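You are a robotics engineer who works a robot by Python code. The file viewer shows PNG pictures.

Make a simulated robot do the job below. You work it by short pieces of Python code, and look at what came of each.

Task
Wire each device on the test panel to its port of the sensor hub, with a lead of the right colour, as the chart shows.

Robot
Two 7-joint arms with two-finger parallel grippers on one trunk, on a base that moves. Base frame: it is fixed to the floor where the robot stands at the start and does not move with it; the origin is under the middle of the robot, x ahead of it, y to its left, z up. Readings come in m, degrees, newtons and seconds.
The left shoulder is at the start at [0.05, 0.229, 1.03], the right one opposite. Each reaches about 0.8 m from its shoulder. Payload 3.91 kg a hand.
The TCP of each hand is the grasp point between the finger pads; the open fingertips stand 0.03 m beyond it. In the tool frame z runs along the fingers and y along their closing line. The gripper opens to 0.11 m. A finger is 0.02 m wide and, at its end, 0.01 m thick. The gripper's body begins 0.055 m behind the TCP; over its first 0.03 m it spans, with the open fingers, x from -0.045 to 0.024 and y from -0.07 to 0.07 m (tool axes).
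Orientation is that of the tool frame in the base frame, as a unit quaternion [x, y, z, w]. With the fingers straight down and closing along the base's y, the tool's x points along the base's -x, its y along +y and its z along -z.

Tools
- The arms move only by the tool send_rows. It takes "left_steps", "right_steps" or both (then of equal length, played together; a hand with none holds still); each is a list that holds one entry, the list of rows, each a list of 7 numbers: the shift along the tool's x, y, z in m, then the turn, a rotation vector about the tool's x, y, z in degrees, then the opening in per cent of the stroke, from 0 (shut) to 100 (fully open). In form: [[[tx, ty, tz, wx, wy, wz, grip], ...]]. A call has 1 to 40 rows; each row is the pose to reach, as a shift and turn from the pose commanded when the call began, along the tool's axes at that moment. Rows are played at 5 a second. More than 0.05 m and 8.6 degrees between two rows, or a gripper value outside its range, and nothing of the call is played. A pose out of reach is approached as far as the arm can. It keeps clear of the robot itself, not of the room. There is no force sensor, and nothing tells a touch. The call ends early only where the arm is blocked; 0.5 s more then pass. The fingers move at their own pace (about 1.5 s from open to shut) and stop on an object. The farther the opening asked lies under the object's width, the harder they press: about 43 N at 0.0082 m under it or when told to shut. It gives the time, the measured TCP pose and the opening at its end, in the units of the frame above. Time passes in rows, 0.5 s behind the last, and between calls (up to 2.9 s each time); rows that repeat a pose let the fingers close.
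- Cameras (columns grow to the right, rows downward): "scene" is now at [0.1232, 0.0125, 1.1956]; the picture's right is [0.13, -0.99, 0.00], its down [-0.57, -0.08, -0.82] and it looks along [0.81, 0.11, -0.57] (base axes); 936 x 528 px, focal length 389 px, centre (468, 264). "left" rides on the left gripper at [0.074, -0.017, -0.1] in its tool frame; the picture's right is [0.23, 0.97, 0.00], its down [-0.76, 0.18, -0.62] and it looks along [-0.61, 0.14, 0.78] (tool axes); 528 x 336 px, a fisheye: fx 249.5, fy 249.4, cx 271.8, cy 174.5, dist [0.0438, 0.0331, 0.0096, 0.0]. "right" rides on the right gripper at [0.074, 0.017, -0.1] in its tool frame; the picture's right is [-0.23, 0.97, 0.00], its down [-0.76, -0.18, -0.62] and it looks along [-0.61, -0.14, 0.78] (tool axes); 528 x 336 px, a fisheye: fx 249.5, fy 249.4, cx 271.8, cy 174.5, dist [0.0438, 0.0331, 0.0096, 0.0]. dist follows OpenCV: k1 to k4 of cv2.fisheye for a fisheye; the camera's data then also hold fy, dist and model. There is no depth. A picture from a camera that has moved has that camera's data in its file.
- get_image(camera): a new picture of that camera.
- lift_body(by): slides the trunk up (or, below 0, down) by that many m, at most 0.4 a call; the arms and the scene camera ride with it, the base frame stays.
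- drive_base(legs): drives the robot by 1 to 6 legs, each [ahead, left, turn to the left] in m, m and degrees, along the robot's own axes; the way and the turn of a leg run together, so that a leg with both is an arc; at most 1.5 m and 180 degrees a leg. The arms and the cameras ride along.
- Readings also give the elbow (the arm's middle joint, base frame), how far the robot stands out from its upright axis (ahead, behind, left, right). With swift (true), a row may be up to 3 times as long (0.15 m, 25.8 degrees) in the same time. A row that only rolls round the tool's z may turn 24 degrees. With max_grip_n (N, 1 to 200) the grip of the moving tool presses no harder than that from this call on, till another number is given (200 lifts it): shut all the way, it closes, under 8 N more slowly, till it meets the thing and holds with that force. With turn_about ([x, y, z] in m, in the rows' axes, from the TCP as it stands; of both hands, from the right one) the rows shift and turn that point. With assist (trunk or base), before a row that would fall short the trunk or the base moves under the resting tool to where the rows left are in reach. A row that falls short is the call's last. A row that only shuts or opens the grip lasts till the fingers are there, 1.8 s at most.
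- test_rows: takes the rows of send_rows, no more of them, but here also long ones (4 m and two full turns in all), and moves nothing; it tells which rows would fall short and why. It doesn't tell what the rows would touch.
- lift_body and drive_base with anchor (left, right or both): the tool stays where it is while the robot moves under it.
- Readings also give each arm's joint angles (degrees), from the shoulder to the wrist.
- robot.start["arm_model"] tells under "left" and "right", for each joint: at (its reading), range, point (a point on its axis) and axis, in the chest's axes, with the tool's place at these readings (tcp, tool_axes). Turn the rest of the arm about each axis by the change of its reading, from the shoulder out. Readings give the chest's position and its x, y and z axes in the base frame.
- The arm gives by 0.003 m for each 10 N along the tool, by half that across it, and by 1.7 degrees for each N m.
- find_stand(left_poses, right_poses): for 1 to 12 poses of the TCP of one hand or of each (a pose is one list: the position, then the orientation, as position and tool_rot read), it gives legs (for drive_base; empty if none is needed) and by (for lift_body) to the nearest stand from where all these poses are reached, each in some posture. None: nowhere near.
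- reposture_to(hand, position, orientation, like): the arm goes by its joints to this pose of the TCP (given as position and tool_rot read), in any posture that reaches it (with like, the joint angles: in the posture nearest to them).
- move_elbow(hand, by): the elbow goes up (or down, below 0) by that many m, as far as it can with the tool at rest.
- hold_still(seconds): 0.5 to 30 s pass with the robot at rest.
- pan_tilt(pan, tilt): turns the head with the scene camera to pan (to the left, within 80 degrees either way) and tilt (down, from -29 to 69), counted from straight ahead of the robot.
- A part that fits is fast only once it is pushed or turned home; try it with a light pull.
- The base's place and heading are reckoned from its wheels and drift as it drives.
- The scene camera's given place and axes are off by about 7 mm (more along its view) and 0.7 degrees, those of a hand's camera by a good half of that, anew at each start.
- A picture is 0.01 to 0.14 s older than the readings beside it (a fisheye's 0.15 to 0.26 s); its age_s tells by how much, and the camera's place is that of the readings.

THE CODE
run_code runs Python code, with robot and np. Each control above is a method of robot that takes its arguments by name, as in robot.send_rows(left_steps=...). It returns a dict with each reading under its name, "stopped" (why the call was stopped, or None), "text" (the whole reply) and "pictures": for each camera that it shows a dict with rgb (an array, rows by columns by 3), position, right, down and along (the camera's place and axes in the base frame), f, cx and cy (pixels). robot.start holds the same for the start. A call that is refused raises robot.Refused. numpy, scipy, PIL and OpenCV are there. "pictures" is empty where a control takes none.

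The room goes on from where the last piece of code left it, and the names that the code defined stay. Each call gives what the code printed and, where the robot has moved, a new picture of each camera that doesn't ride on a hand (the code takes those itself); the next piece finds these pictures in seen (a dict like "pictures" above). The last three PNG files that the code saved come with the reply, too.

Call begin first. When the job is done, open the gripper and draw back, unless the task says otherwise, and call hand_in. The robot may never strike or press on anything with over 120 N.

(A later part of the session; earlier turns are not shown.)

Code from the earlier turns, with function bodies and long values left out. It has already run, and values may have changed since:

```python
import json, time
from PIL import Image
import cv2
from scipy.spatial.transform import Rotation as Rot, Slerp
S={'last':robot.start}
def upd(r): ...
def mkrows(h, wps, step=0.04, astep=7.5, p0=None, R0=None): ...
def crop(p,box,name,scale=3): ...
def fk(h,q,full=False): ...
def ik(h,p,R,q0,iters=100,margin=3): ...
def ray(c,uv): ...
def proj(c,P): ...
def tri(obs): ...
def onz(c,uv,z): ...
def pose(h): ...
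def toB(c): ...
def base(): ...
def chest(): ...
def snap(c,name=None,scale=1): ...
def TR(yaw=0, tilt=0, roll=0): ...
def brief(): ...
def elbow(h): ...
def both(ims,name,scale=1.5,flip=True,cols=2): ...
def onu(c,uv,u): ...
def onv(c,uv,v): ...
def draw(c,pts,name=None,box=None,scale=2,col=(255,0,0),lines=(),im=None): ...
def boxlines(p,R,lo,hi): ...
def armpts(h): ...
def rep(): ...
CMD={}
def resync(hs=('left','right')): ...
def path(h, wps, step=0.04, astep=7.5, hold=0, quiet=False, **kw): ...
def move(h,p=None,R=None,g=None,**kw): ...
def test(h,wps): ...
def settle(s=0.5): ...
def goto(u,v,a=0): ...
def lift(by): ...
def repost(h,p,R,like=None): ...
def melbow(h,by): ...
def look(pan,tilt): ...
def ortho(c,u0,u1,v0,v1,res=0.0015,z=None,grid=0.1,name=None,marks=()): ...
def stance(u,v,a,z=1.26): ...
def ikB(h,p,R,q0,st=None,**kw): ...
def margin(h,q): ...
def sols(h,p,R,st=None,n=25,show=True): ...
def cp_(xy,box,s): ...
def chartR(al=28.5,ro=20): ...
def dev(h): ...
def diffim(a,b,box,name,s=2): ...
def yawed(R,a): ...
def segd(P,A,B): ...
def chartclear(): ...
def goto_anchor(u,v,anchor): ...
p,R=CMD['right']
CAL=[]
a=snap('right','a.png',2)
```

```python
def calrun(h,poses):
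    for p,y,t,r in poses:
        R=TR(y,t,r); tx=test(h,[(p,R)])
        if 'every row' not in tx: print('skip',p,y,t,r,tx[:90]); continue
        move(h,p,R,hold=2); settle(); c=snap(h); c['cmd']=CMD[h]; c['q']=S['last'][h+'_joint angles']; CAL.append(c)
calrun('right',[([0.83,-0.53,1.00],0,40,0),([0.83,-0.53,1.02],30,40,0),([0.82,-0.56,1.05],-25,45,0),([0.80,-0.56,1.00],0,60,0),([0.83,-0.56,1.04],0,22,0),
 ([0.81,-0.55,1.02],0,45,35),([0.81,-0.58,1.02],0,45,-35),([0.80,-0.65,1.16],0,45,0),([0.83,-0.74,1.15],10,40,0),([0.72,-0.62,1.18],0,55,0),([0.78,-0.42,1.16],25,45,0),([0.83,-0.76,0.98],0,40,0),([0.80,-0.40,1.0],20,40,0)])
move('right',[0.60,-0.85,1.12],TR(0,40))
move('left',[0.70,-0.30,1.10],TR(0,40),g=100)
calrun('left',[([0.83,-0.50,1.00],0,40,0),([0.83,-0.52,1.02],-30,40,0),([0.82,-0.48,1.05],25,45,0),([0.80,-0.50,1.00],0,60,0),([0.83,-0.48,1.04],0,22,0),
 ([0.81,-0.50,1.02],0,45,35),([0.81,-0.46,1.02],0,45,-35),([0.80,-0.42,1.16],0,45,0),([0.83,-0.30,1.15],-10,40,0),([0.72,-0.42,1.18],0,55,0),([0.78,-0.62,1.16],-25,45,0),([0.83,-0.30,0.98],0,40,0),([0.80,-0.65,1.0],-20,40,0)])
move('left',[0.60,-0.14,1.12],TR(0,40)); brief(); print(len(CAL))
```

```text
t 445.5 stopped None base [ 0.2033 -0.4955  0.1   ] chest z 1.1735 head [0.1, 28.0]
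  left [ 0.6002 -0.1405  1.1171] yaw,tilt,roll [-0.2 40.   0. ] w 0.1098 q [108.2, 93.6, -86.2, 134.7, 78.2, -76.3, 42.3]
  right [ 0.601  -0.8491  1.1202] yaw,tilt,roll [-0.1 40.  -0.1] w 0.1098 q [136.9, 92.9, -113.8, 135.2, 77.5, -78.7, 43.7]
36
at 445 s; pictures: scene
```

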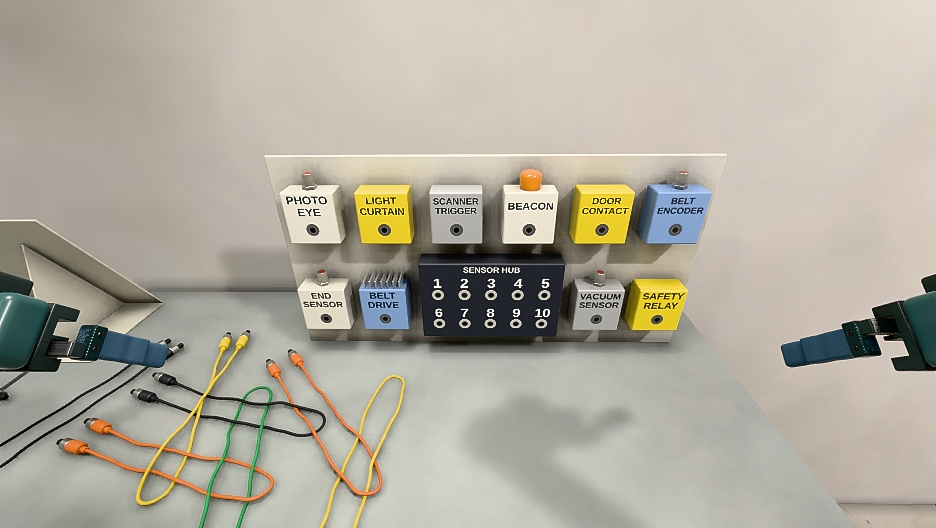

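```python
NAMES=['PHOTO','LIGHT','SCAN','BEACON','DOOR','ENC','END','DRIVE','VAC','RELAY']+[str(i) for i in range(1,11)]
px0=[(313,230),(385,230),(457,230),(529,230),(601,230),(673,230),(326,318),(385,319),(596,319),(657,319)]+[(437+26.6*i,295) for i in range(5)]+[(438.5+25.6*i,324) for i in range(5)]
X=snap('scene')
SK={n:onu(X,uv,0.905) for n,uv in zip(NAMES,px0)}
def patch(c,P,half=0.02,res=0.0004,ex=(0,-1,0),ey=(0,0,-1)):
    n=int(round(half/res)); g=np.arange(-n,n+1)*res
    A,Bm=np.meshgrid(g,g); Q=np.asarray(P)+A[...,None]*np.array(ex)+Bm[...,None]*np.array(ey)
    q=proj(c,Q).astype(np.float32)
    return cv2.remap(np.ascontiguousarray(c['rgb']),q[...,0],q[...,1],cv2.INTER_CUBIC)
ims=[patch(CAL[10],SK[n],0.024) for n in ['2','3','4','7','8','9']]+[patch(CAL[18],SK[n],0.024) for n in ['DOOR','ENC']]+[patch(CAL[21],SK[n],0.024) for n in ['VAC','RELAY']]+[patch(X,SK[n],0.024) for n in ['3','DOOR']]
both(ims,'a.png',1.6,flip=False,cols=6)
for n in NAMES: print(n,SK[n])
```

```text
PHOTO [ 0.905  -0.2499  1.1072]
LIGHT [ 0.905  -0.3644  1.1074]
SCAN [ 0.905  -0.4789  1.1075]
BEACON [ 0.905  -0.5931  1.1076]
DOOR [ 0.905  -0.7073  1.1077]
ENC [ 0.905  -0.8213  1.1079]
END [ 0.905  -0.2412  0.936 ]
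DRIVE [ 0.905 -0.347  0.934]
VAC [ 0.905  -0.726   0.9348]
RELAY [ 0.905  -0.8353  0.935 ]
1 [ 0.905  -0.4425  0.9853]
2 [ 0.905  -0.4887  0.9854]
3 [ 0.905  -0.5348  0.9854]
4 [ 0.905  -0.5809  0.9855]
5 [ 0.905  -0.6271  0.9856]
6 [ 0.905  -0.4429  0.9231]
7 [ 0.905  -0.4892  0.9232]
8 [ 0.905  -0.5356  0.9233]
9 [ 0.905  -0.5819  0.9234]
10 [ 0.905  -0.6282  0.9235]
at 445 s; pictures: a.png
```

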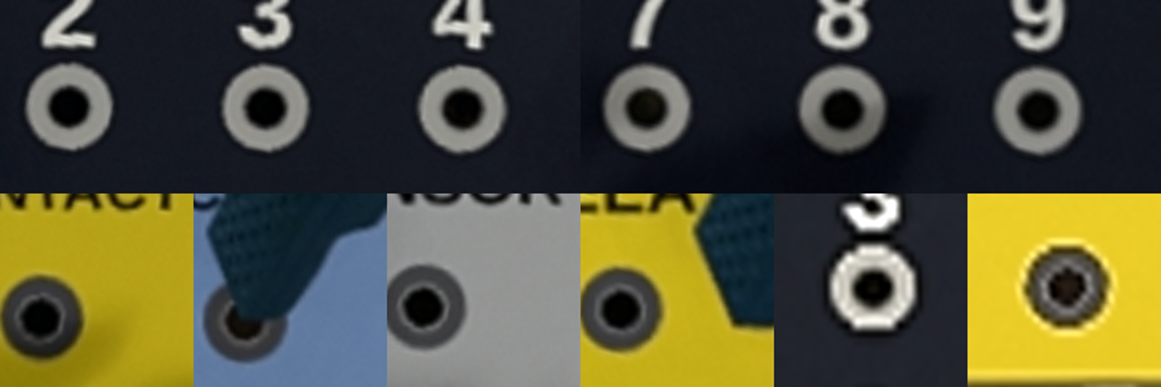

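```python
from scipy.optimize import least_squares
RES=0.0004
def ringT(hub,blur):
    g=np.arange(-33,34)*RES; r=np.hypot(*np.meshgrid(g,g))
    s=lambda x:np.clip(x/RES+0.5,0,1)
    if hub: T=s(0.0107-r)*s(r-0.0053)+0.08*s(r-0.0107)
    else: T=0.33*s(r-0.005)+0.67*s(r-0.0105)
    return cv2.GaussianBlur(T.astype(np.float32),(0,0),blur)
def detect(c,name,P,search=0.018):
    d=P-c['position']
    if d@c['along']<0.02: return None
    q=proj(c,P); H,W=c['rgb'].shape[:2]
    if not(12<q[0]<W-12 and 12<q[1]<H-12): return None
    if d[0]/np.linalg.norm(d)<0.55: return None
    im=patch(c,P,search+0.0132,RES).astype(np.float32); g=im.max(2) if not name.isdigit() else im.mean(2)
    blur=max(0.8,0.6*np.linalg.norm(d)/c['f']/RES)
    r=cv2.matchTemplate(g,ringT(name.isdigit(),blur),cv2.TM_CCOEFF_NORMED)
    iy,ix=np.unravel_index(r.argmax(),r.shape)
    if not(0<iy<r.shape[0]-1 and 0<ix<r.shape[1]-1): return None
    sub=lambda a,b,c_:0.5*(a-c_)/(a-2*b+c_)
    x=ix+sub(r[iy,ix-1],r[iy,ix],r[iy,ix+1])-(r.shape[1]-1)/2; y=iy+sub(r[iy-1,ix],r[iy,ix],r[iy+1,ix])-(r.shape[0]-1)/2
    Q=P+np.array([0,-x,-y])*RES
    return proj(c,Q),float(r.max()),Q
def fixcam(c,x):
    # x: shift in camera axes (m), rotation vector in camera axes (rad)
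    M=np.stack([c['right'],c['down'],c['along']],1); U,_,Vt=np.linalg.svd(M); M=U@Vt
    o=dict(c); o['position']=c['position']+M@x[:3]; M2=M@Rot.from_rotvec(x[3:6]).as_matrix()
    o['right'],o['down'],o['along']=M2.T
    if len(x)>6: o['cx']=c['cx']+x[6]; o['cy']=c['cy']+x[7]
    return o
OBS=[]
for i,c in enumerate(CAL):
    for j,n in enumerate(NAMES):
        r=detect(c,n,SK[n],0.02)
        if r and r[1]>0.9: OBS.append((i,j,r[0],r[1]))
print(len(OBS),[sum(o[0]==i for o in OBS) for i in range(len(CAL))])
CI={'scene':0,'left':1,'right':2}
def BA(OBS,x0=None,sp=0.0006,sr=0.002):
    byim={}
    for i,j,q,s in OBS: byim.setdefault(i,[]).append((j,q))
    ids=sorted(byim); byim={i:(np.array([a for a,b in v]),np.array([b for a,b in v])) for i,v in byim.items()}
    def res(x):
        cams=x[:18].reshape(3,6); P=x[18:78].reshape(20,3); per=x[78:].reshape(-1,6); out=[]
        for k,i in enumerate(ids):
            c=CAL[i]; c2=fixcam(c,cams[CI[c['cam']]]+per[k]); js,qs=byim[i]
            out.append(((proj(c2,P[js])-qs)/0.2).ravel())
        out.append((per/np.array([sp]*3+[sr]*3)).ravel()); out.append((cams/np.array([0.007]*3+[0.012]*3)).ravel())
        return np.concatenate(out)
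    if x0 is None: x0=np.r_[np.zeros(18),np.array([SK[n] for n in NAMES]).ravel(),np.zeros(6*len(ids))]
    s=least_squares(res,x0,loss='soft_l1',f_scale=2,x_scale=0.001,max_nfev=30)
    r=res(s.x)[:2*len(OBS)]*0.2
    print('rms px',np.sqrt(np.mean(r**2)),'median',np.median(np.abs(r)))
    return s,ids
t0=time.time(); sol,ids=BA(OBS); print(time.time()-t0)
cams=sol.x[:18].reshape(3,6); print(cams[:,:3]*1000,np.degrees(cams[:,3:]))
cov=np.linalg.inv(sol.jac.T@sol.jac); sd=np.sqrt(np.diag(cov))[:18].reshape(3,6); print('sd',sd[:,:3]*1000,np.degrees(sd[:,3:]))
for n,p in zip(NAMES,sol.x[18:78].reshape(20,3)): print(n,p)
per=sol.x[78:].reshape(-1,6)
for k in CI: 
    m=[CAL[i]['cam']==k for i in ids]; print(k,per[m,:3].std(0)*1000,np.degrees(per[m,3:].std(0)))
```

```text
434 [20, 19, 19, 20, 20, 19, 17, 20, 20, 12, 11, 10, 9, 13, 11, 11, 11, 6, 7, 8, 11, 7, 10, 10, 10, 8, 11, 10, 10, 11, 9, 5, 7, 14, 8, 10]
rms px 0.043513193082095385 median 0.02143657321150272
33.48188233375549
[[-1.9822  1.184   6.8784]
 [-1.73    1.3636  0.9168]
 [ 0.7527 -1.0552 -4.4274]] [[-0.5814 -0.4816  0.2226]
 [ 0.1828 -0.192   0.1771]
 [ 0.052  -0.1806 -0.0859]]
sd [[0.5545 0.6806 0.6332]
 [0.435  0.4979 0.4913]
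 [0.4336 0.4844 0.4846]] [[0.0662 0.063  0.066 ]
 [0.0723 0.0702 0.0628]
 [0.068  0.0686 0.0615]]
PHOTO [ 0.8952 -0.2473  1.1045]
LIGHT [ 0.8947 -0.3591  1.1044]
SCAN [ 0.8939 -0.471   1.1044]
BEACON [ 0.8934 -0.583   1.1042]
DOOR [ 0.8927 -0.6949  1.1041]
ENC [ 0.8922 -0.8071  1.104 ]
END [ 0.8959 -0.2367  0.9343]
DRIVE [ 0.895  -0.3418  0.9343]
VAC [ 0.8927 -0.7119  0.9341]
RELAY [ 0.8923 -0.817   0.934 ]
1 [ 0.8942 -0.4368  0.9844]
2 [ 0.8939 -0.4818  0.9844]
3 [ 0.8937 -0.5268  0.9843]
4 [ 0.8934 -0.5718  0.9843]
5 [ 0.8931 -0.6168  0.9843]
6 [ 0.8942 -0.4368  0.9244]
7 [ 0.8939 -0.4818  0.9244]
8 [ 0.8937 -0.5268  0.9243]
9 [ 0.8934 -0.5718  0.9243]
10 [ 0.8931 -0.6168  0.9243]
scene [0.0537 0.0602 0.12  ] [0.0118 0.0222 0.0063]
left [0.3879 0.6285 0.3902] [0.0482 0.0297 0.0507]
right [0.3249 0.4086 0.4178] [0.0414 0.0431 0.0526]
at 445 s; pictures: none, as the robot has not moved
```

```python
CAMX={k:cams[i].copy() for k,i in CI.items()}
_snap=snap
def snap(c,name=None,scale=1): return fixcam(_snap(c,name,scale),CAMX[c])
PM={'PHOTO':(0.28,1.1043),'LIGHT':(0.168,1.1043),'SCAN':(0.056,1.1043),'BEACON':(-0.056,1.1043),'DOOR':(-0.168,1.1043),'ENC':(-0.28,1.1043),
    'END':(0.29,0.9343),'DRIVE':(0.185,0.9343),'VAC':(-0.185,0.9343),'RELAY':(-0.29,0.9343)}
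for i in range(10): PM[str(i+1)]=(0.09-0.045*(i%5),0.9843 if i<5 else 0.9243)
PAN=np.array([0.8937,-0.5268,0.0,-0.33])  # u, v, dz, yaw
def sock(n,pan=None):
    pan=PAN if pan is None else pan
    y,z=PM[n]; a=np.radians(pan[3]); return np.array([pan[0]-y*np.sin(a),pan[1]+y*np.cos(a),z+pan[2]])
import pickle; pickle.dump((CAMX,PM,PAN),open('cal.pkl','wb'))
goto(0.08,-0.60,0)
X=look(-10,45)
ortho(X,0.42,0.95,-0.98,-0.2,res=0.001,name='a.png',z=0.858);
```

```text
at 449 s; pictures: scene, a.png
```

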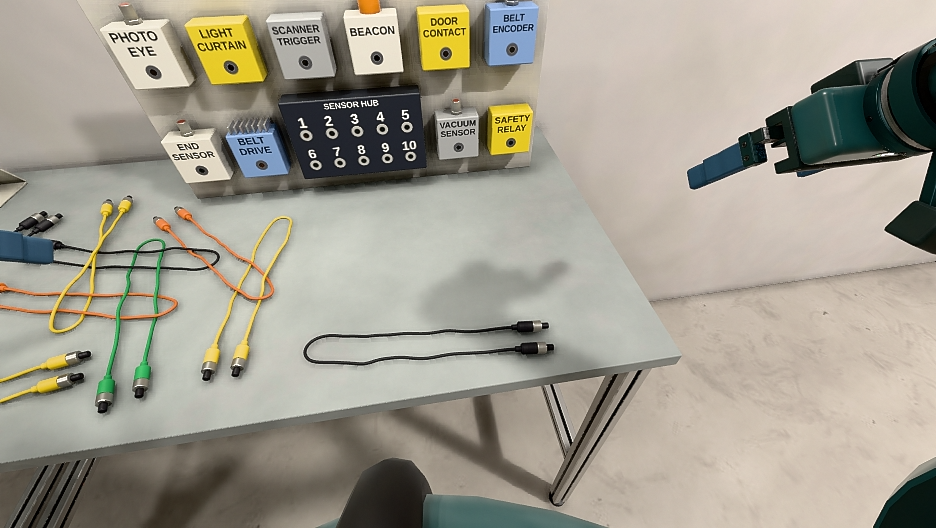

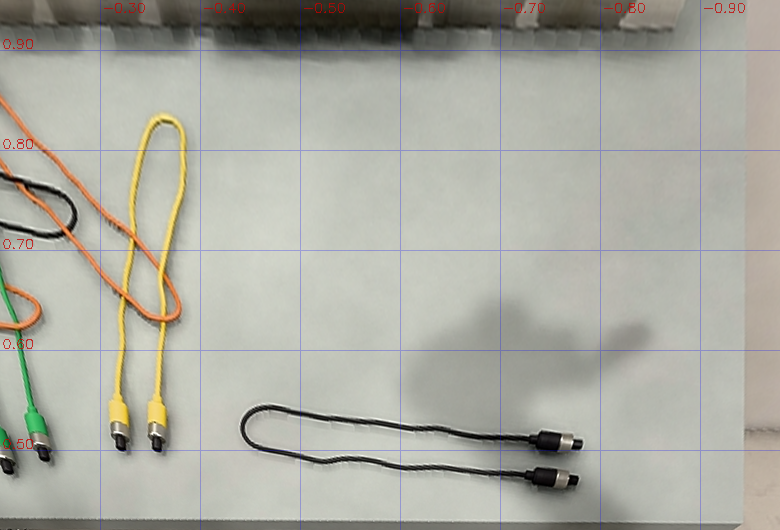

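```python
print(elbow('right'))
for w in [([0.53,-0.76,0.935],TR(0,10)),([0.48,-0.76,0.92],TR(0,35))]: print(test('right',[w]))
move('right',[0.53,-0.76,0.935],TR(0,10),hold=2); settle(); V1=snap('right')
move('right',[0.475,-0.76,0.92],TR(0,35),hold=2); settle(); V2=snap('right')
both([V1,V2],'a.png',2,flip=False,cols=1); brief()
```

```text
[ 0.1387 -1.1438  1.1687]
every row is in reach
every row is in reach
t 453.9 stopped None base [ 0.0805 -0.6026  0.1   ] chest z 1.1704 head [-10.0, 44.9]
  left [ 0.4759 -0.246   1.1169] yaw,tilt,roll [-0.  40.   0.1] w 0.1098 q [108.4, 93.2, -85.9, 134.5, 78.5, -76.9, 42.4]
  right [ 0.4763 -0.7585  0.9228] yaw,tilt,roll [-0.  34.8 -0.1] w 0.1098 q [103.5, 41.5, -126.9, 136.3, 39.4, -71.3, 109.5]
at 454 s; pictures: scene, a.png
```

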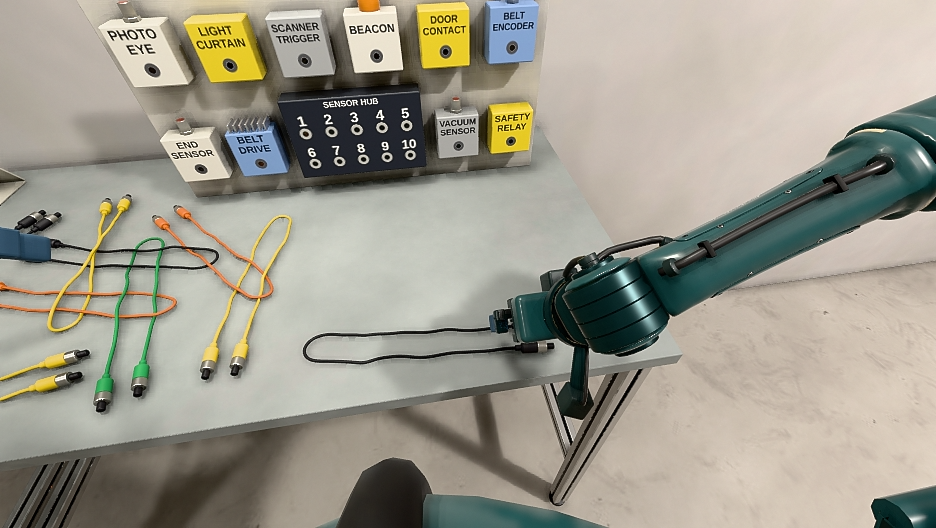

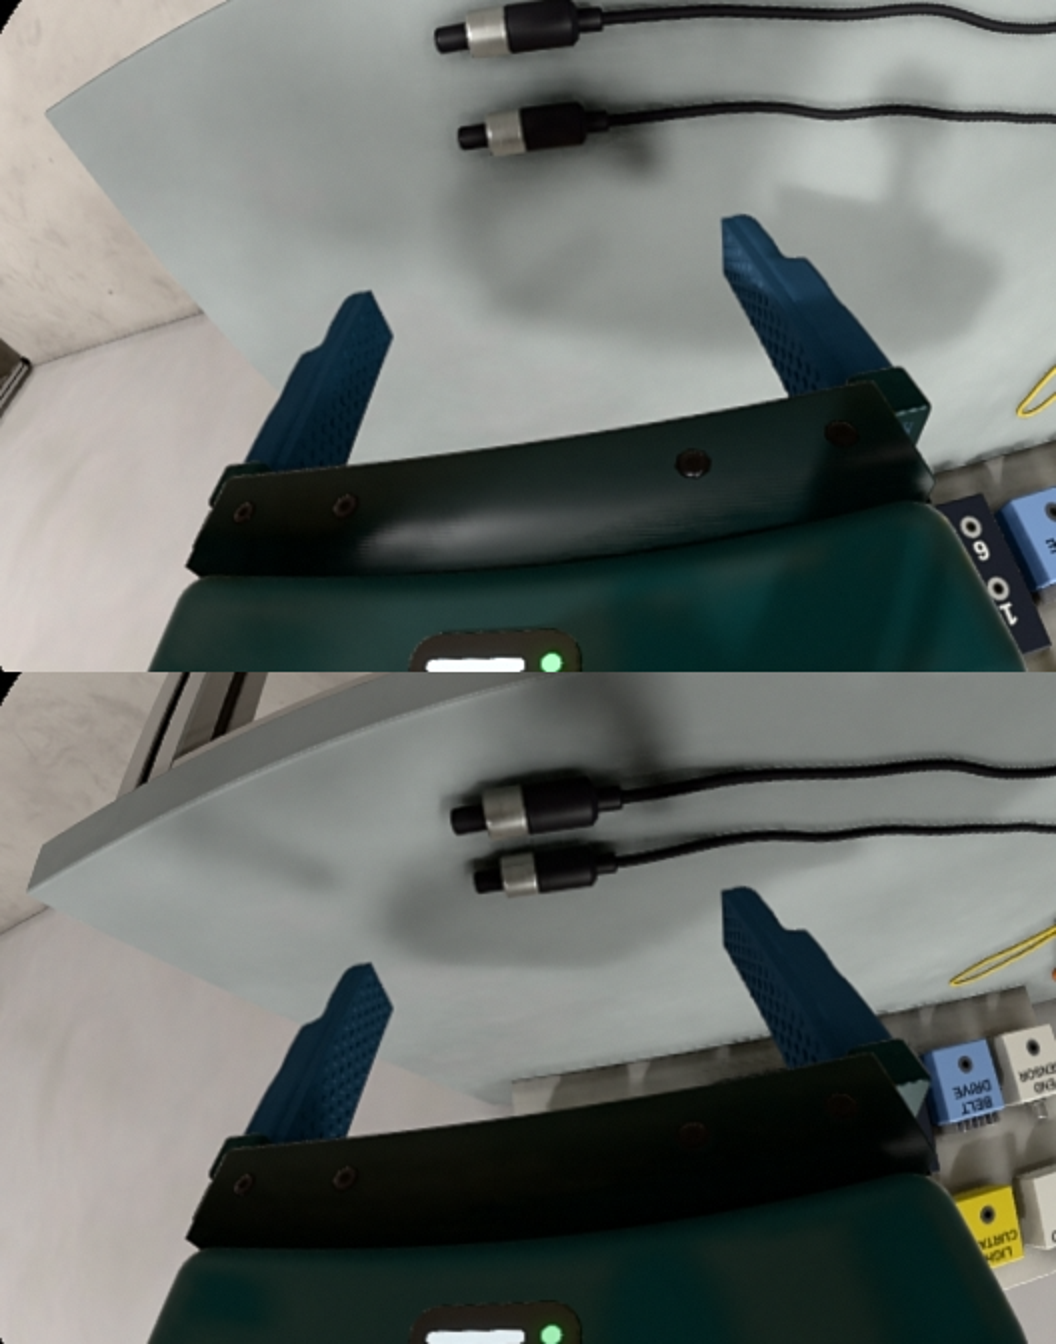

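```python
f2=lambda xy,o=(0,0):(np.array(xy,float)-o+0.5)/2-0.5
o=(0,672)
for a,b in [((435,40),(451,821)),((603,17),(622,798)),((458,138),(474,882)),((609,121),(616,863))]:
    print(tri([(V1,f2(a)),(V2,f2(b,o))]))
print(tri([(V1,f2((46,113))),(V2,f2((27,888),o))]))
def sidepatch(c,P,ax,half=0.04,res=0.0001):
    ax=np.array(ax,float); ax/=np.linalg.norm(ax); d=P-c['position']; ey=np.cross(d,ax); ey/=np.linalg.norm(ey)
    im=patch(c,P,half,res,ax,ey); n=im.shape[0]//2
    return im[n-int(0.018/res):n+int(0.018/res)+1]
A=tri([(V1,f2((435,40))),(V2,f2((451,821),o))])[0]; B=tri([(V1,f2((603,17))),(V2,f2((622,798),o))])[0]
ax=(A-B)/np.linalg.norm(A-B)
ims=[sidepatch(c,A-0.03*ax,ax) for c in (V1,V2)]
im=np.ascontiguousarray(np.vstack(ims))
for x in range(0,801,50):
    cv2.line(im,(x,0),(x,12 if x%100 else 25),(255,0,0),1); cv2.line(im,(x,361),(x,373 if x%100 else 386),(255,0,0),1)
for y in list(range(30,340,50))+list(range(391,700,50)): cv2.line(im,(0,y),(15,y),(255,0,0),1)
Image.fromarray(im).save('a.png')
```

```text
(array([ 0.4687, -0.7783,  0.8567]), [0.31, 0.32])
(array([ 0.4746, -0.7249,  0.858 ]), [0.47, 0.47])
(array([ 0.5046, -0.7825,  0.8567]), [0.31, 0.3])
(array([ 0.5112, -0.7291,  0.8573]), [0.54, 0.51])
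(array([ 0.4312, -0.9522,  0.845 ]), [0.09, 0.09])
at 454 s; pictures: a.png
```

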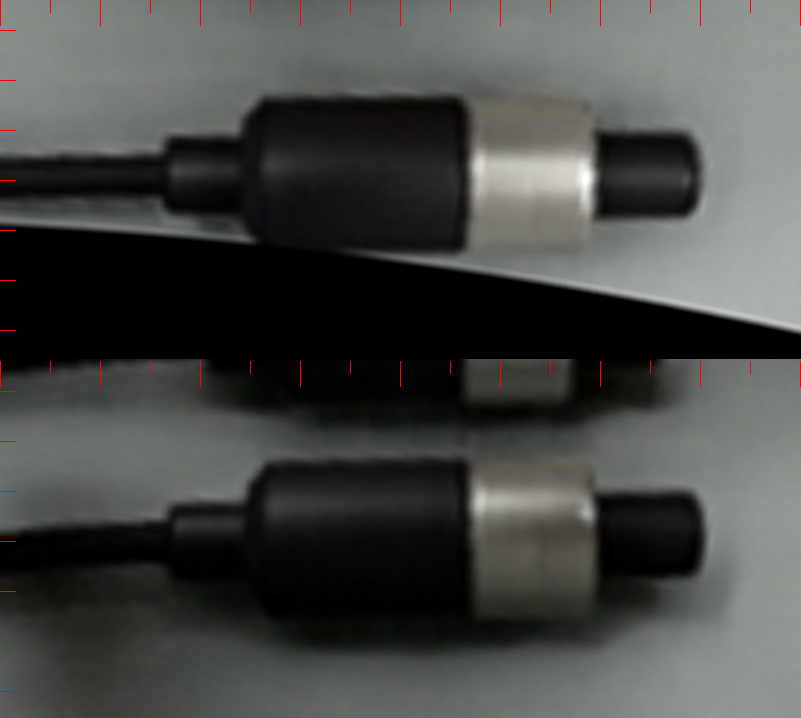

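```python
from scipy.optimize import minimize
ZT=0.8495; ZP=ZT+0.00775
SEG=[(0.0,0.0105,0.0043,1),(0.0105,0.0235,0.00775,2),(0.0235,0.0445,0.00775,3),(0.0445,0.0535,0.0038,3)]
def rays(c,U,V):
    if c.get('model')=='fisheye':
        x=(U-c['cx'])/c['f']; y=(V-c['cy'])/c['fy']; td=np.maximum(np.hypot(x,y),1e-9); th=td.copy(); k=c['dist']
        for _ in range(6): th-=(th*(1+k[0]*th**2+k[1]*th**4+k[2]*th**6)-td)/(1+3*k[0]*th**2+5*k[1]*th**4+7*k[2]*th**6)
        s=np.sin(th)/td; d=np.stack([x*s,y*s,np.cos(th)],-1)
    else:
        d=np.stack([(U-c['cx'])/c['f'],(V-c['cy'])/c['f'],np.ones_like(U)],-1); d/=np.linalg.norm(d,axis=-1,keepdims=True)
    return d@np.stack([c['right'],c['down'],c['along']])
def cast(o,D,tip,ax,seg=SEG):
    # labels and depth of the plug (tip at tip, pointing along ax)
    w=o-tip; s0=-(w@ax); sd=-(D@ax); wp=w-(w@ax)*ax; Dp=D-(D@ax)[:,None]*ax
    a=(Dp*Dp).sum(1); b=Dp@wp; best=np.full(len(D),np.inf); lab=np.zeros(len(D),int)
    sd=np.where(np.abs(sd)<1e-9,1e-9,sd)
    for s1,s2,r,l in seg:
        disc=b*b-a*(wp@wp-r*r); sq=np.sqrt(np.maximum(disc,0))
        t1=(-b-sq)/a; t2=(-b+sq)/a; ta=(s1-s0)/sd; tb=(s2-s0)/sd
        lo=np.maximum(t1,np.minimum(ta,tb)); hi=np.minimum(t2,np.maximum(ta,tb))
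        m=(disc>0)&(lo<hi)&(lo<best); best[m]=lo[m]; lab[m]=l
    return lab,best
def castbox(o,D,p,R,lo,hi):
    oo=R.inv().apply(o-p); DD=D@R.as_matrix(); DD=np.where(np.abs(DD)<1e-9,1e-9,DD)
    ta=(np.array(lo)-oo)/DD; tb=(np.array(hi)-oo)/DD
    n=np.minimum(ta,tb).max(1); f=np.maximum(ta,tb).min(1)
    return np.where((n<f)&(f>0),n,np.inf)
def handdepth(c,D,grow=0.0):
    t=np.full(len(D),np.inf)
    if 'tcp' not in c: return t
    w=c['w']/2; g=grow
    for lo,hi in [((-0.01-g,w-g,-0.055),(0.01+g,w+0.01+g,0.03+g)),((-0.01-g,-w-0.01-g,-0.055),(0.01+g,-w+g,0.03+g)),
                  ((-0.012-g,w-g,-0.055),(0.012+g,w+0.017+g,0.003+g)),((-0.012-g,-w-0.017-g,-0.055),(0.012+g,-w+g,0.003+g)),((-0.045,-0.07,-0.12),(0.024+g,0.07,-0.053+g))]:
        t=np.minimum(t,castbox(c['position'],D,c['tcp'],c['R'],lo,hi))
    return t
def yawv(a,pitch=0): 
    a=np.radians(a); p=np.radians(pitch); return np.array([np.cos(a)*np.cos(p),np.sin(a)*np.cos(p),np.sin(p)])
class ROI:
    def __init__(s,c,tip,ax,pad=0.006,ss=None,grow=0.001):
        s.c=c; P=np.array([tip+pad*ax,tip-(0.0535+pad)*ax]); q=proj(c,P)
        d=np.linalg.norm(P-c['position'],axis=1).min(); m=(0.008+pad)/d*c['f']*1.3+2
        H,W=c['rgb'].shape[:2]; lo=np.maximum(q.min(0)-m,0); hi=np.minimum(q.max(0)+m,[W-1,H-1])
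        step=max(0.3,0.0004/d*c['f']) if ss is None else ss
        U,V=np.meshgrid(np.arange(lo[0],hi[0],step),np.arange(lo[1],hi[1],step))
        im=cv2.remap(np.ascontiguousarray(c['rgb']),U.astype(np.float32),V.astype(np.float32),cv2.INTER_LINEAR).reshape(-1,3).astype(float)
        D=rays(c,U,V).reshape(-1,3)
        m_=cast(c['position'],D,tip,ax,[(-pad,0.0535+pad,0.00775+pad,1)])[0]>0
        s.D=D[m_]; s.I=im[m_]; s.hd=handdepth(c,s.D,grow); s.box=(int(lo[0]),int(lo[1]),int(hi[0])+1,int(hi[1])+1)
        s.free=~np.isfinite(s.hd)
    def cost(s,tip,ax,col=None):
        lab,t=cast(s.c['position'],s.D,tip,ax); lab=lab[s.free]; I=s.I[s.free]
        n=np.bincount(lab,minlength=4)+1e-6; mu=np.stack([np.bincount(lab,I[:,k],4) for k in range(3)],1)/n[:,None]
        mu[1]=np.minimum(mu[1],45)
        e=np.linalg.norm(I-mu[lab],axis=1); return np.minimum(e,110).mean()
def outline(c,tip,ax):
    d=tip-c['position']; e1=np.cross(d,ax); e1/=np.linalg.norm(e1); e2=np.cross(ax,e1); L=[]
    for s1,s2,r,l in SEG:
        for sg in (1,-1): L.append((tip-s1*ax+sg*r*e1,tip-s2*ax+sg*r*e1))
    for s1,r in [(0,0.0043),(0.0105,0.00775),(0.0235,0.00775),(0.0445,0.00775),(0.0535,0.0038)]:
        an=np.linspace(0,np.pi,7); pts=[tip-s1*ax+r*(np.cos(a)*e1+np.sin(a)*e2*np.sign(-e2@d)) for a in an]
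        L+=list(zip(pts[:-1],pts[1:]))
    return L
def fitplug(c,u,v,yaw,rng=0.008,arng=12):
    # (u,v): the middle of the plug (27 mm from its tip)
    x=np.array([u,v,yaw],float)
    def tp(x): a=yawv(x[2]); return np.array([x[0],x[1],ZP])+0.027*a,a
    roi=ROI(c,*tp(x),pad=rng+0.004); a=yawv(yaw); b=yawv(yaw+90)
    best=min(((roi.cost(*tp(y)),tuple(y)) for i in np.arange(-rng,rng+1e-6,0.004) for j in np.arange(-rng,rng+1e-6,0.004) for k in np.arange(-arng,arng+1,12) for y in [x+np.r_[(i*a+j*b)[:2],k]]))
    x=np.array(best[1])
    for it in range(2):
        roi=ROI(c,*tp(x),pad=0.005 if it==0 else 0.004); sc=np.array([0.002,0.002,5])
        r=minimize(lambda z:roi.cost(*tp(x+z*sc)),np.zeros(3),method='Nelder-Mead',options=dict(initial_simplex=np.vstack([np.zeros(3),np.eye(3)]),xatol=0.03,fatol=0.005,maxfev=150))
        x=x+r.x*sc
    return x,r.fun
def showplug(c,tip,ax,px=300,half=0.045):
    q=proj(c,tip-0.027*ax); m=half/np.linalg.norm(tip-0.027*ax-c['position'])*c['f']; m=int(m)+1
    box=(int(q[0])-m,int(q[1])-m,int(q[0])+m,int(q[1])+m)
    a=draw(c,[],None,box,px/(2*m),col=(255,0,255),lines=outline(c,tip,ax))
    return cv2.resize(a,(px,px))
def tipax(x): a=yawv(x[2]); return np.array([x[0],x[1],ZP])+0.027*a,a
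ims=[]; t0=time.time()
for c in (X,V1,V2):
    for u,v in [(0.47,-0.75),(0.51,-0.755)]:
        x,f=fitplug(c,u,v,-90); print(x,round(f,1)); ims.append(showplug(c,*tipax(x),220))
print(time.time()-t0); both(ims,'a.png',1,flip=False,cols=6)
```

```text
[  0.4725  -0.7504 -96.4144] 40.2
[  0.5071  -0.7413 -99.5907] 49.5
[  0.4722  -0.7506 -96.4103] 33.0
[  0.5078  -0.7547 -95.8896] 31.6
[  0.4688  -0.7504 -90.5053] 42.1
[   0.5019   -0.7545 -100.4088] 39.6
4.945478916168213
at 454 s; pictures: a.png
```

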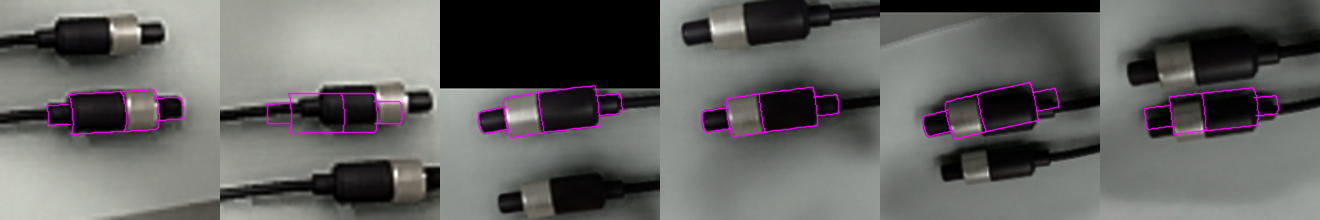

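```python
def fitplug(c,u,v,yaw,rng=0.006,arng=10):
    x=np.array([u,v,yaw],float); tp=tipax
    roi=ROI(c,*tp(x),pad=rng+0.003); a=yawv(yaw); b=yawv(yaw+90)
    best=min(((roi.cost(*tp(y)),tuple(y)) for i in np.arange(-rng,rng+1e-6,0.002) for j in np.arange(-rng,rng+1e-6,0.002) for k in np.arange(-arng,arng+1,10) for y in [x+np.r_[(i*a+j*b)[:2],k]]))
    x=np.array(best[1])
    for it in range(2):
        roi=ROI(c,*tp(x),pad=0.004); sc=np.array([0.001,0.001,3]); x0=x.copy()
        r=minimize(lambda z:roi.cost(*tp(x0+z*sc)),np.zeros(3),method='Nelder-Mead',options=dict(initial_simplex=np.vstack([np.zeros(3),np.eye(3)]),xatol=0.05,fatol=0.005,maxfev=120))
        x=x0+r.x*sc
    return x,r.fun
TILT=40.; SF=0.029
def grasp_pose(x,tilt=None,sf=None,zlow=None):
    tilt=TILT if tilt is None else tilt; sf=SF if sf is None else sf; zlow=ZT-0.0005 if zlow is None else zlow
    tip,a=tipax(x); R=TR(x[2],tilt)
    F=tip-sf*a; F[2]=zlow+0.01*np.sin(np.radians(tilt))
    return F-0.03*R.apply([0,0,1]),R
def locate(c,names=None,show=True,search=0.018,thr=0.88):
    global PAN
    ob=[]
    for n in (names or NAMES):
        r=detect(c,n,sock(n),search)
        if r and r[1]>thr: ob.append((n,r[0]))
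    if len(ob)<3: print('locate: only',len(ob)); return None
    P0=PAN.copy()
    def res(z):
        pan=P0+z*[0.001,0.001,0.001,0.1]
        return np.r_[np.concatenate([proj(c,sock(n,pan))-q for n,q in ob])/0.15,z[0]/30,z[1]/30,pan[2]/0.0015,z[3]/15]
    s=least_squares(res,np.zeros(4),loss='soft_l1'); PAN=P0+s.x*[0.001,0.001,0.001,0.1]
    if show: print('panel',PAN,len(ob),'rms %.2f'%(np.sqrt(np.mean(res(s.x)[:-4]**2))*0.15))
    return PAN
move('right',[0.52,-0.88,1.10],TR(0,35),g=30)
goto(0.15,-0.57,0)
X=look(-10,40); locate(X)
xs=[fitplug(X,u,v,-96)[0] for u,v in [(0.4722,-0.7506),(0.5078,-0.7547)]]; print(xs)
both([showplug(X,*tipax(x),220) for x in xs],'a.png',1,flip=False,cols=2)
p,R=grasp_pose(xs[1]); print(test('left',[(p+[0,0,0.15],R),(p,R)])); brief()
```

```text
panel [ 0.8944 -0.5279  0.0001 -0.4318] 20 rms 0.06
[array([  0.4725,  -0.7501, -96.3094]), array([  0.508 ,  -0.7541, -96.2794])]
every row is in reach
t 459.0 stopped None base [ 0.1509 -0.5683 -0.1   ] chest z 1.1752 head [-10.0, 40.1]
  left [ 0.5455 -0.2136  1.1181] yaw,tilt,roll [-0.  40.   0.1] w 0.1098 q [108.0, 93.5, -86.3, 134.7, 77.9, -76.2, 42.6]
  right [ 0.594  -0.8447  1.0993] yaw,tilt,roll [ 0.  34.9  0. ] w 0.0332 q [129.3, 70.1, -115.9, 129.1, 77.0, -72.2, 60.8]
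at 459 s; pictures: scene, a.png
```

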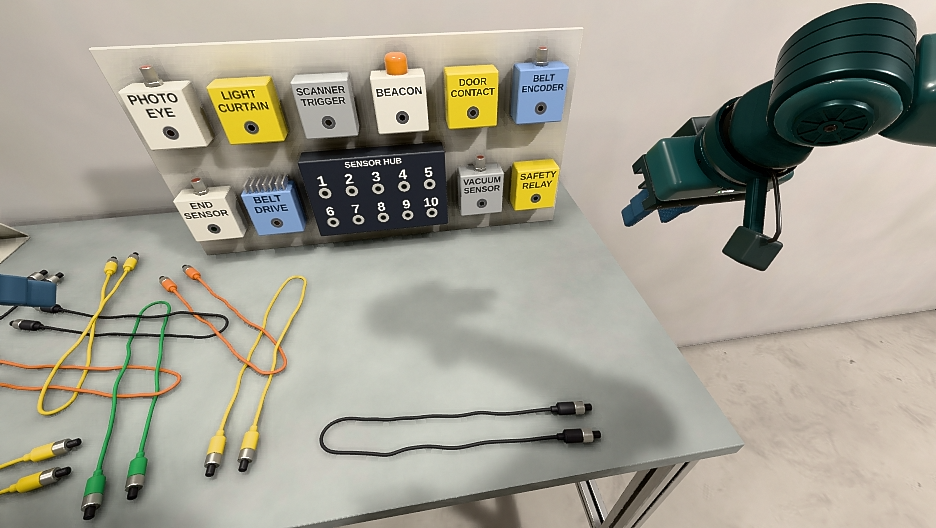

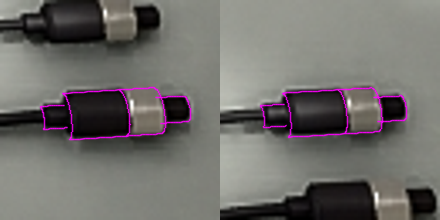

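```python
x=xs[1]; p,R=grasp_pose(x)
path('left',[(p+[0,0,0.15],R,26),(p+[0,0,0.06],R)]); move('left',p+[0,0,0.025],R,step=0.015,hold=2); settle(); print(dev('left'),elbow('left'))
c=snap('left'); Image.fromarray(np.hstack([showplug(c,*tipax(x),450,0.06)])).save('a.png'); brief()
```

```text
(array([-1.2,  0.1, -1.5]), array([ 0.24,  0.22, -0.06]), 0.0286) [ 0.5052 -0.3201  1.1092]
t 464.4 stopped None base [ 0.1509 -0.5683 -0.1   ] chest z 1.1751 head [-10.0, 40.1]
  left [ 0.5092 -0.7328  0.9019] yaw,tilt,roll [-96.3  39.8  -0.2] w 0.0286 q [78.3, 8.0, -100.6, 95.7, 83.5, -39.8, -9.7]
  right [ 0.594  -0.8447  1.0993] yaw,tilt,roll [ 0.  34.9  0. ] w 0.0332 q [129.4, 70.0, -116.3, 129.1, 76.9, -72.1, 60.8]
at 464 s; pictures: scene, a.png
```

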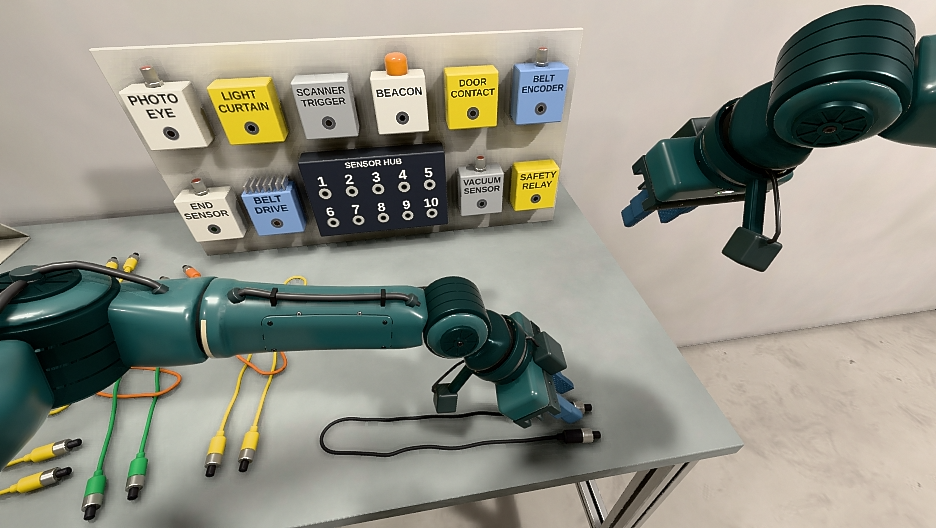

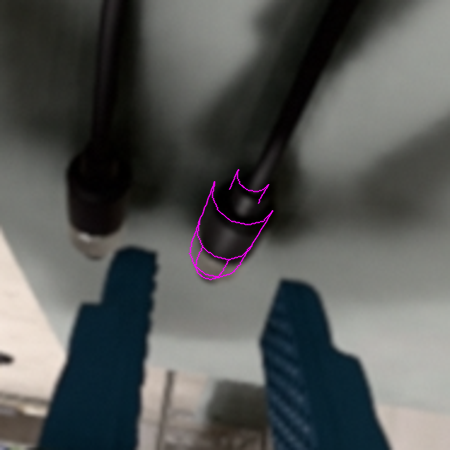

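```python
move('left',p+[0,0,0.006],R,step=0.01); move('left',p,R,hold=2); print(dev('left'))
move('left',g=0,hold=2); print(dev('left')); pg,Rg=pose('left')
HOLD={}
def set_hold(h,x):
    pg,Rg=pose(h); tip,a=tipax(x)
    t=Rg.inv().apply(tip-pg); t[1]=0; aa=Rg.inv().apply(a); aa[1]=0; aa/=np.linalg.norm(aa)
    HOLD[h]=(t,aa); print('hold',t,aa)
set_hold('left',x)
move('left',p+[0,0,0.07],R,step=0.02,hold=2); settle(); print(dev('left'))
def held(h,c=None):
    p,R=pose(h) if c is None else (c['tcp'],c['R']); t,a=HOLD[h]; return p+R.apply(t),R.apply(a)
c=snap('left'); s=snap('scene')
Image.fromarray(np.hstack([showplug(c,*held('left'),450,0.04),showplug(s,*held('left'),450,0.04)])).save('a.png')
```

```text
(array([-1.9,  0.3,  0.2]), array([-0.03,  0.05,  0.01]), 0.0283)
(array([-2.9,  1.7,  1. ]), array([-0.31,  0.  , -0.03]), 0.0143)
hold [-0.0236  0.      0.049 ] [-0.7626  0.      0.6468]
(array([-2.1,  0.8, -0.2]), array([-0.21,  0.06, -0.06]), 0.0143)
at 469 s; pictures: scene, a.png
```

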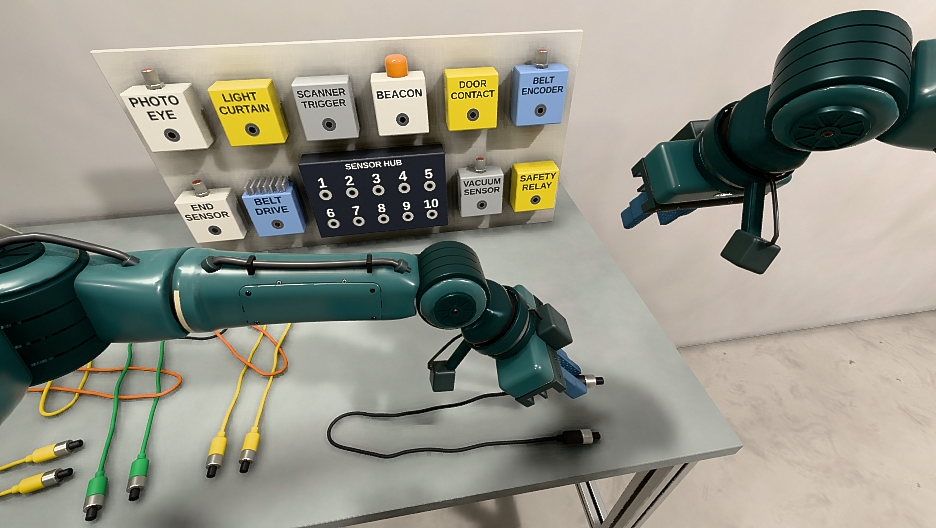

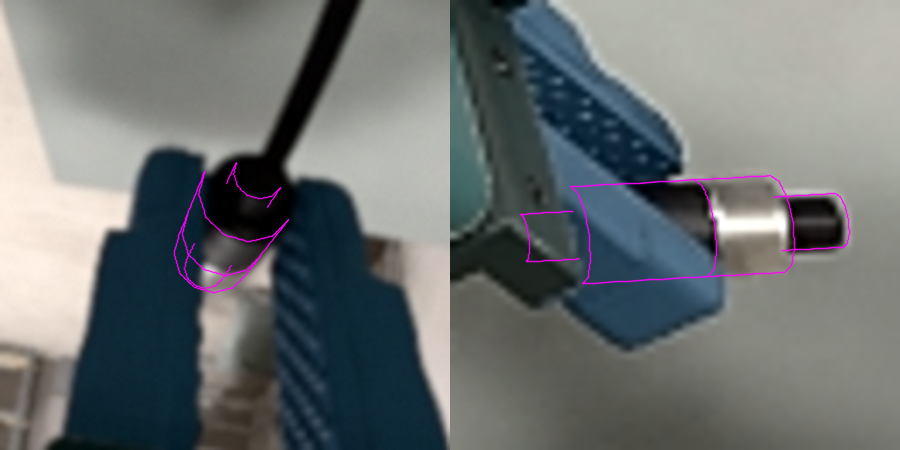

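```python
PAN0=np.array([0.8937,-0.5268,0.0,-0.33])
def panpt(y,z,pan=None):
    pan=PAN if pan is None else pan; a=np.radians(pan[3]); y=np.asarray(y,float); z=np.asarray(z,float)
    return np.stack([pan[0]-y*np.sin(a),pan[1]+y*np.cos(a),z+pan[2]+0*y],-1)
MR=0.0005; ys=np.arange(0.36,-0.36,-MR); zs=np.arange(1.20,0.88,-MR); YY,ZZ=np.meshgrid(ys,zs)
Pw=panpt(YY,ZZ,PAN0); acc=np.zeros(YY.shape+(3,)); wsum=np.zeros(YY.shape)
for k,i in enumerate(ids):
    c=fixcam(CAL[i],cams[CI[CAL[i]['cam']]]+per[k]); q=proj(c,Pw).astype(np.float32); H,W=c['rgb'].shape[:2]
    d=Pw-c['position']; dist=np.linalg.norm(d,axis=-1); ok=(q[...,0]>8)&(q[...,0]<W-8)&(q[...,1]>8)&(q[...,1]<H-8)&(d@c['along']>0.02)
    if c['cam']!='scene':
        D=(d/dist[...,None])[::4,::4]; occ=np.isfinite(handdepth(c,D.reshape(-1,3),0.004)).reshape(D.shape[:2])
        ok&=cv2.resize(occ.astype(np.float32),(YY.shape[1],YY.shape[0]))<0.01
        w=ok*(d[...,0]/dist/dist*0.2)**6
    else: w=ok*(d[...,0]/dist/dist*0.3)**6
    im=cv2.remap(np.ascontiguousarray(c['rgb']),q[...,0],q[...,1],cv2.INTER_CUBIC).astype(float)
    w=cv2.GaussianBlur(cv2.erode(w.astype(np.float32),np.ones((15,15))),(0,0),3)*ok
    acc+=im*w[...,None]; wsum+=w
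MAP=(acc/np.maximum(wsum,1e-12)[...,None]).clip(0,255).astype(np.uint8)
Image.fromarray(MAP).save('a.png')
```

```text
at 469 s; pictures: a.png
```

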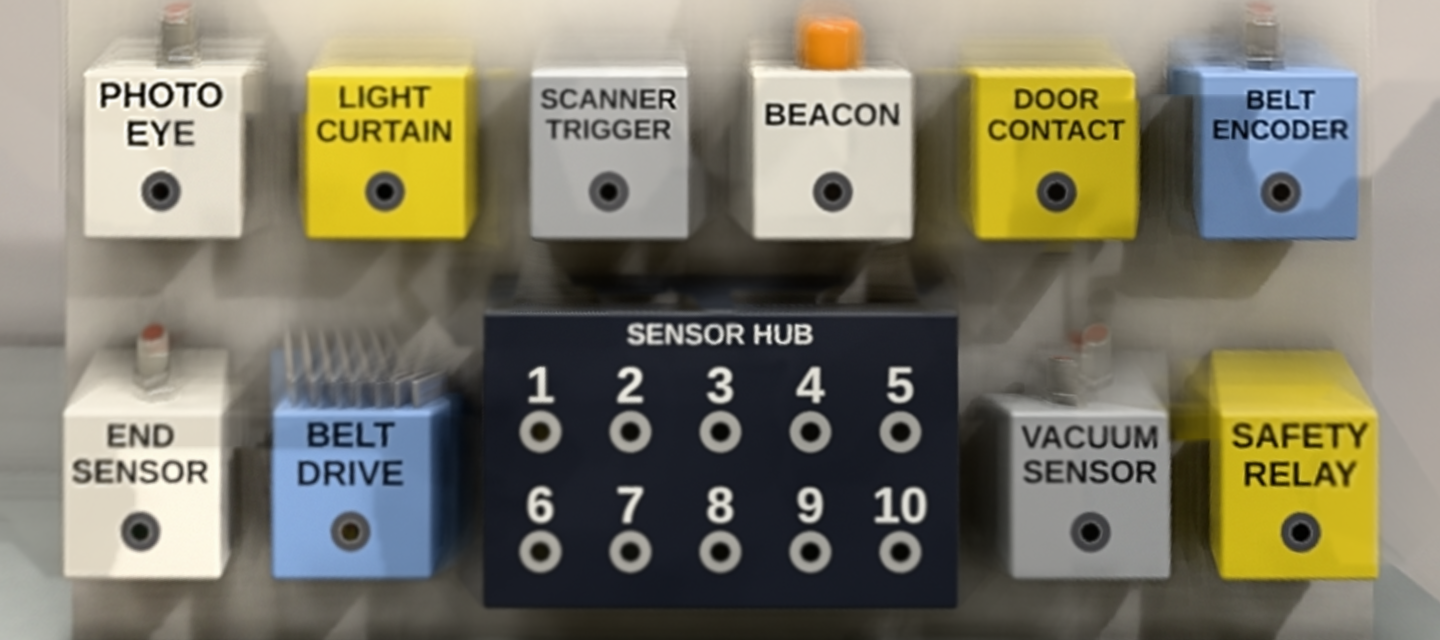

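```python
MAPG=MAP.max(2).astype(np.float32)
FE=[]
for n,(y,z) in PM.items():
    FE.append((n,y,z,0.0125))
    if n.isdigit(): FE.append(('d'+n,y,z+0.0235,0.0115))
    else:
        for dy in (-0.02,0,0.02):
            FE.append(('t'+n,y+dy,z+0.031+(0.007 if n=='BEACON' else 0),0.0095))
            if n!='BEACON': FE.append(('u'+n,y+dy*0.65,z+0.046,0.0095))
for dy in (-0.033,-0.011,0.011,0.033): FE.append(('hub',dy,1.033,0.008))
def matchfeat(c,search,thr=0.85):
    H,W=c['rgb'].shape[:2]; ob=[]; G=np.ascontiguousarray(c['rgb'].max(2)).astype(np.float32)
    for n,y,z,hf in FE:
        P=panpt(y,z); d=P-c['position']; dist=np.linalg.norm(d)
        if d@c['along']<0.02 or d[0]/dist<0.5: continue
        q=proj(c,P)
        if not(10<q[0]<W-10 and 10<q[1]<H-10): continue
        if np.isfinite(handdepth(c,(d/dist)[None],0.003))[0]: continue
        k=int(hf/MR); m=k+int(search/MR); ix=int(round((0.36-y)/MR)); iy=int(round((1.20-z)/MR)); y=0.36-ix*MR; z=1.20-iy*MR
        g=np.arange(-m,m+1)*MR; A,Bm=np.meshgrid(g,g); qq=proj(c,panpt(y-A,z-Bm)).astype(np.float32)
        im=cv2.remap(G,qq[...,0],qq[...,1],cv2.INTER_CUBIC)
        r=cv2.matchTemplate(im,MAPG[iy-k:iy+k+1,ix-k:ix+k+1],cv2.TM_CCOEFF_NORMED)
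        jy,jx=np.unravel_index(r.argmax(),r.shape)
        if r.max()<thr or not(0<jy<r.shape[0]-1 and 0<jx<r.shape[1]-1): continue
        sub=lambda a,b,c_:0.5*(a-c_)/(a-2*b+c_)
        dx=(jx+sub(r[jy,jx-1],r[jy,jx],r[jy,jx+1])-(m-k))*MR; dy=(jy+sub(r[jy-1,jx],r[jy,jx],r[jy+1,jx])-(m-k))*MR
        ob.append((n,y,z,proj(c,panpt(y-dx,z-dy)),float(r.max())))
    return ob
def locate2(c,search=0.012,show=True,keep=True):
    global PAN
    Pst=PAN.copy(); sc=np.array([0.001,0.001,0.001,0.1]); info=None
    for it in range(2):
        ob=matchfeat(c,search if it==0 else 0.004,0.8 if it==0 else 0.86)
        if len(ob)<3: print('locate2: only',len(ob)); PAN=Pst; return None
        Y=np.array([o[1] for o in ob]); Z=np.array([o[2] for o in ob]); Q=np.array([o[3] for o in ob]); P0=PAN.copy()
        hand=c['cam']!='scene'
        def res(z):
            pan=P0+z*sc
            return np.r_[(proj(c,panpt(Y,Z,pan))-Q).ravel()/0.2,(pan[0]-Pst[0])/(0.004 if hand else 0.03),(pan[1]-Pst[1])/0.03,pan[2]/0.003,(pan[3]-Pst[3])/(0.2 if hand else 2)]
        s=least_squares(res,np.zeros(4),loss='cauchy',f_scale=2 if it else 6); PAN=P0+s.x*sc
        e=np.linalg.norm(res(s.x)[:-4].reshape(-1,2),axis=1)*0.2; info=(len(ob),int((e<0.7).sum()),round(float(np.median(e)),2))
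    if show: print('panel',PAN,info)
    out=PAN.copy()
    if not keep: PAN=Pst
    return out
def ins_pose(h,name,gap,dy=0,dz=0,roll=0):
    # tool pose with the plug's tip 'gap' before the socket's face
    t,a=HOLD[h]; tilt=np.degrees(np.arctan2(a[2],-a[0])); R=TR(PAN[3],tilt,roll); n=yawv(PAN[3])
    return sock(name)-gap*n+dy*yawv(PAN[3]+90)+np.array([0,0,dz])-R.apply(t),R
def tiperr(h,name,c=None):
    tip,a=held(h,c); d=Rot.from_euler('z',-PAN[3],degrees=True).apply(tip-sock(name)); return d
locate2(snap('scene'))
p,R=ins_pose('left','8',0.035)
wp=[([0.60,-0.62,1.0],TR(-50,40)),(p+[-0.06,0,0.02],R),(p,R)]
print(test('left',wp)); path('left',wp,step=0.025,hold=2); settle()
c=snap('left'); t0=time.time(); locate2(c); print(time.time()-t0); print(tiperr('left','8')*1000,dev('left'))
draw(c,[sock('8')],'a.png',scale=2,lines=outline(c,*held('left')));
```

```text
panel [ 0.8944 -0.528   0.0002 -0.3414] (91, 91, 0.06)
every row is in reach
panel [ 0.8947 -0.5277 -0.0004 -0.3047] (9, 9, 0.39)
0.0941016674041748
[-38.0833   1.2147  -1.4445] (array([-2.7,  1.6, -1.8]), array([-0.  ,  0.2 , -0.07]), 0.0143)
at 474 s; pictures: scene, a.png
```

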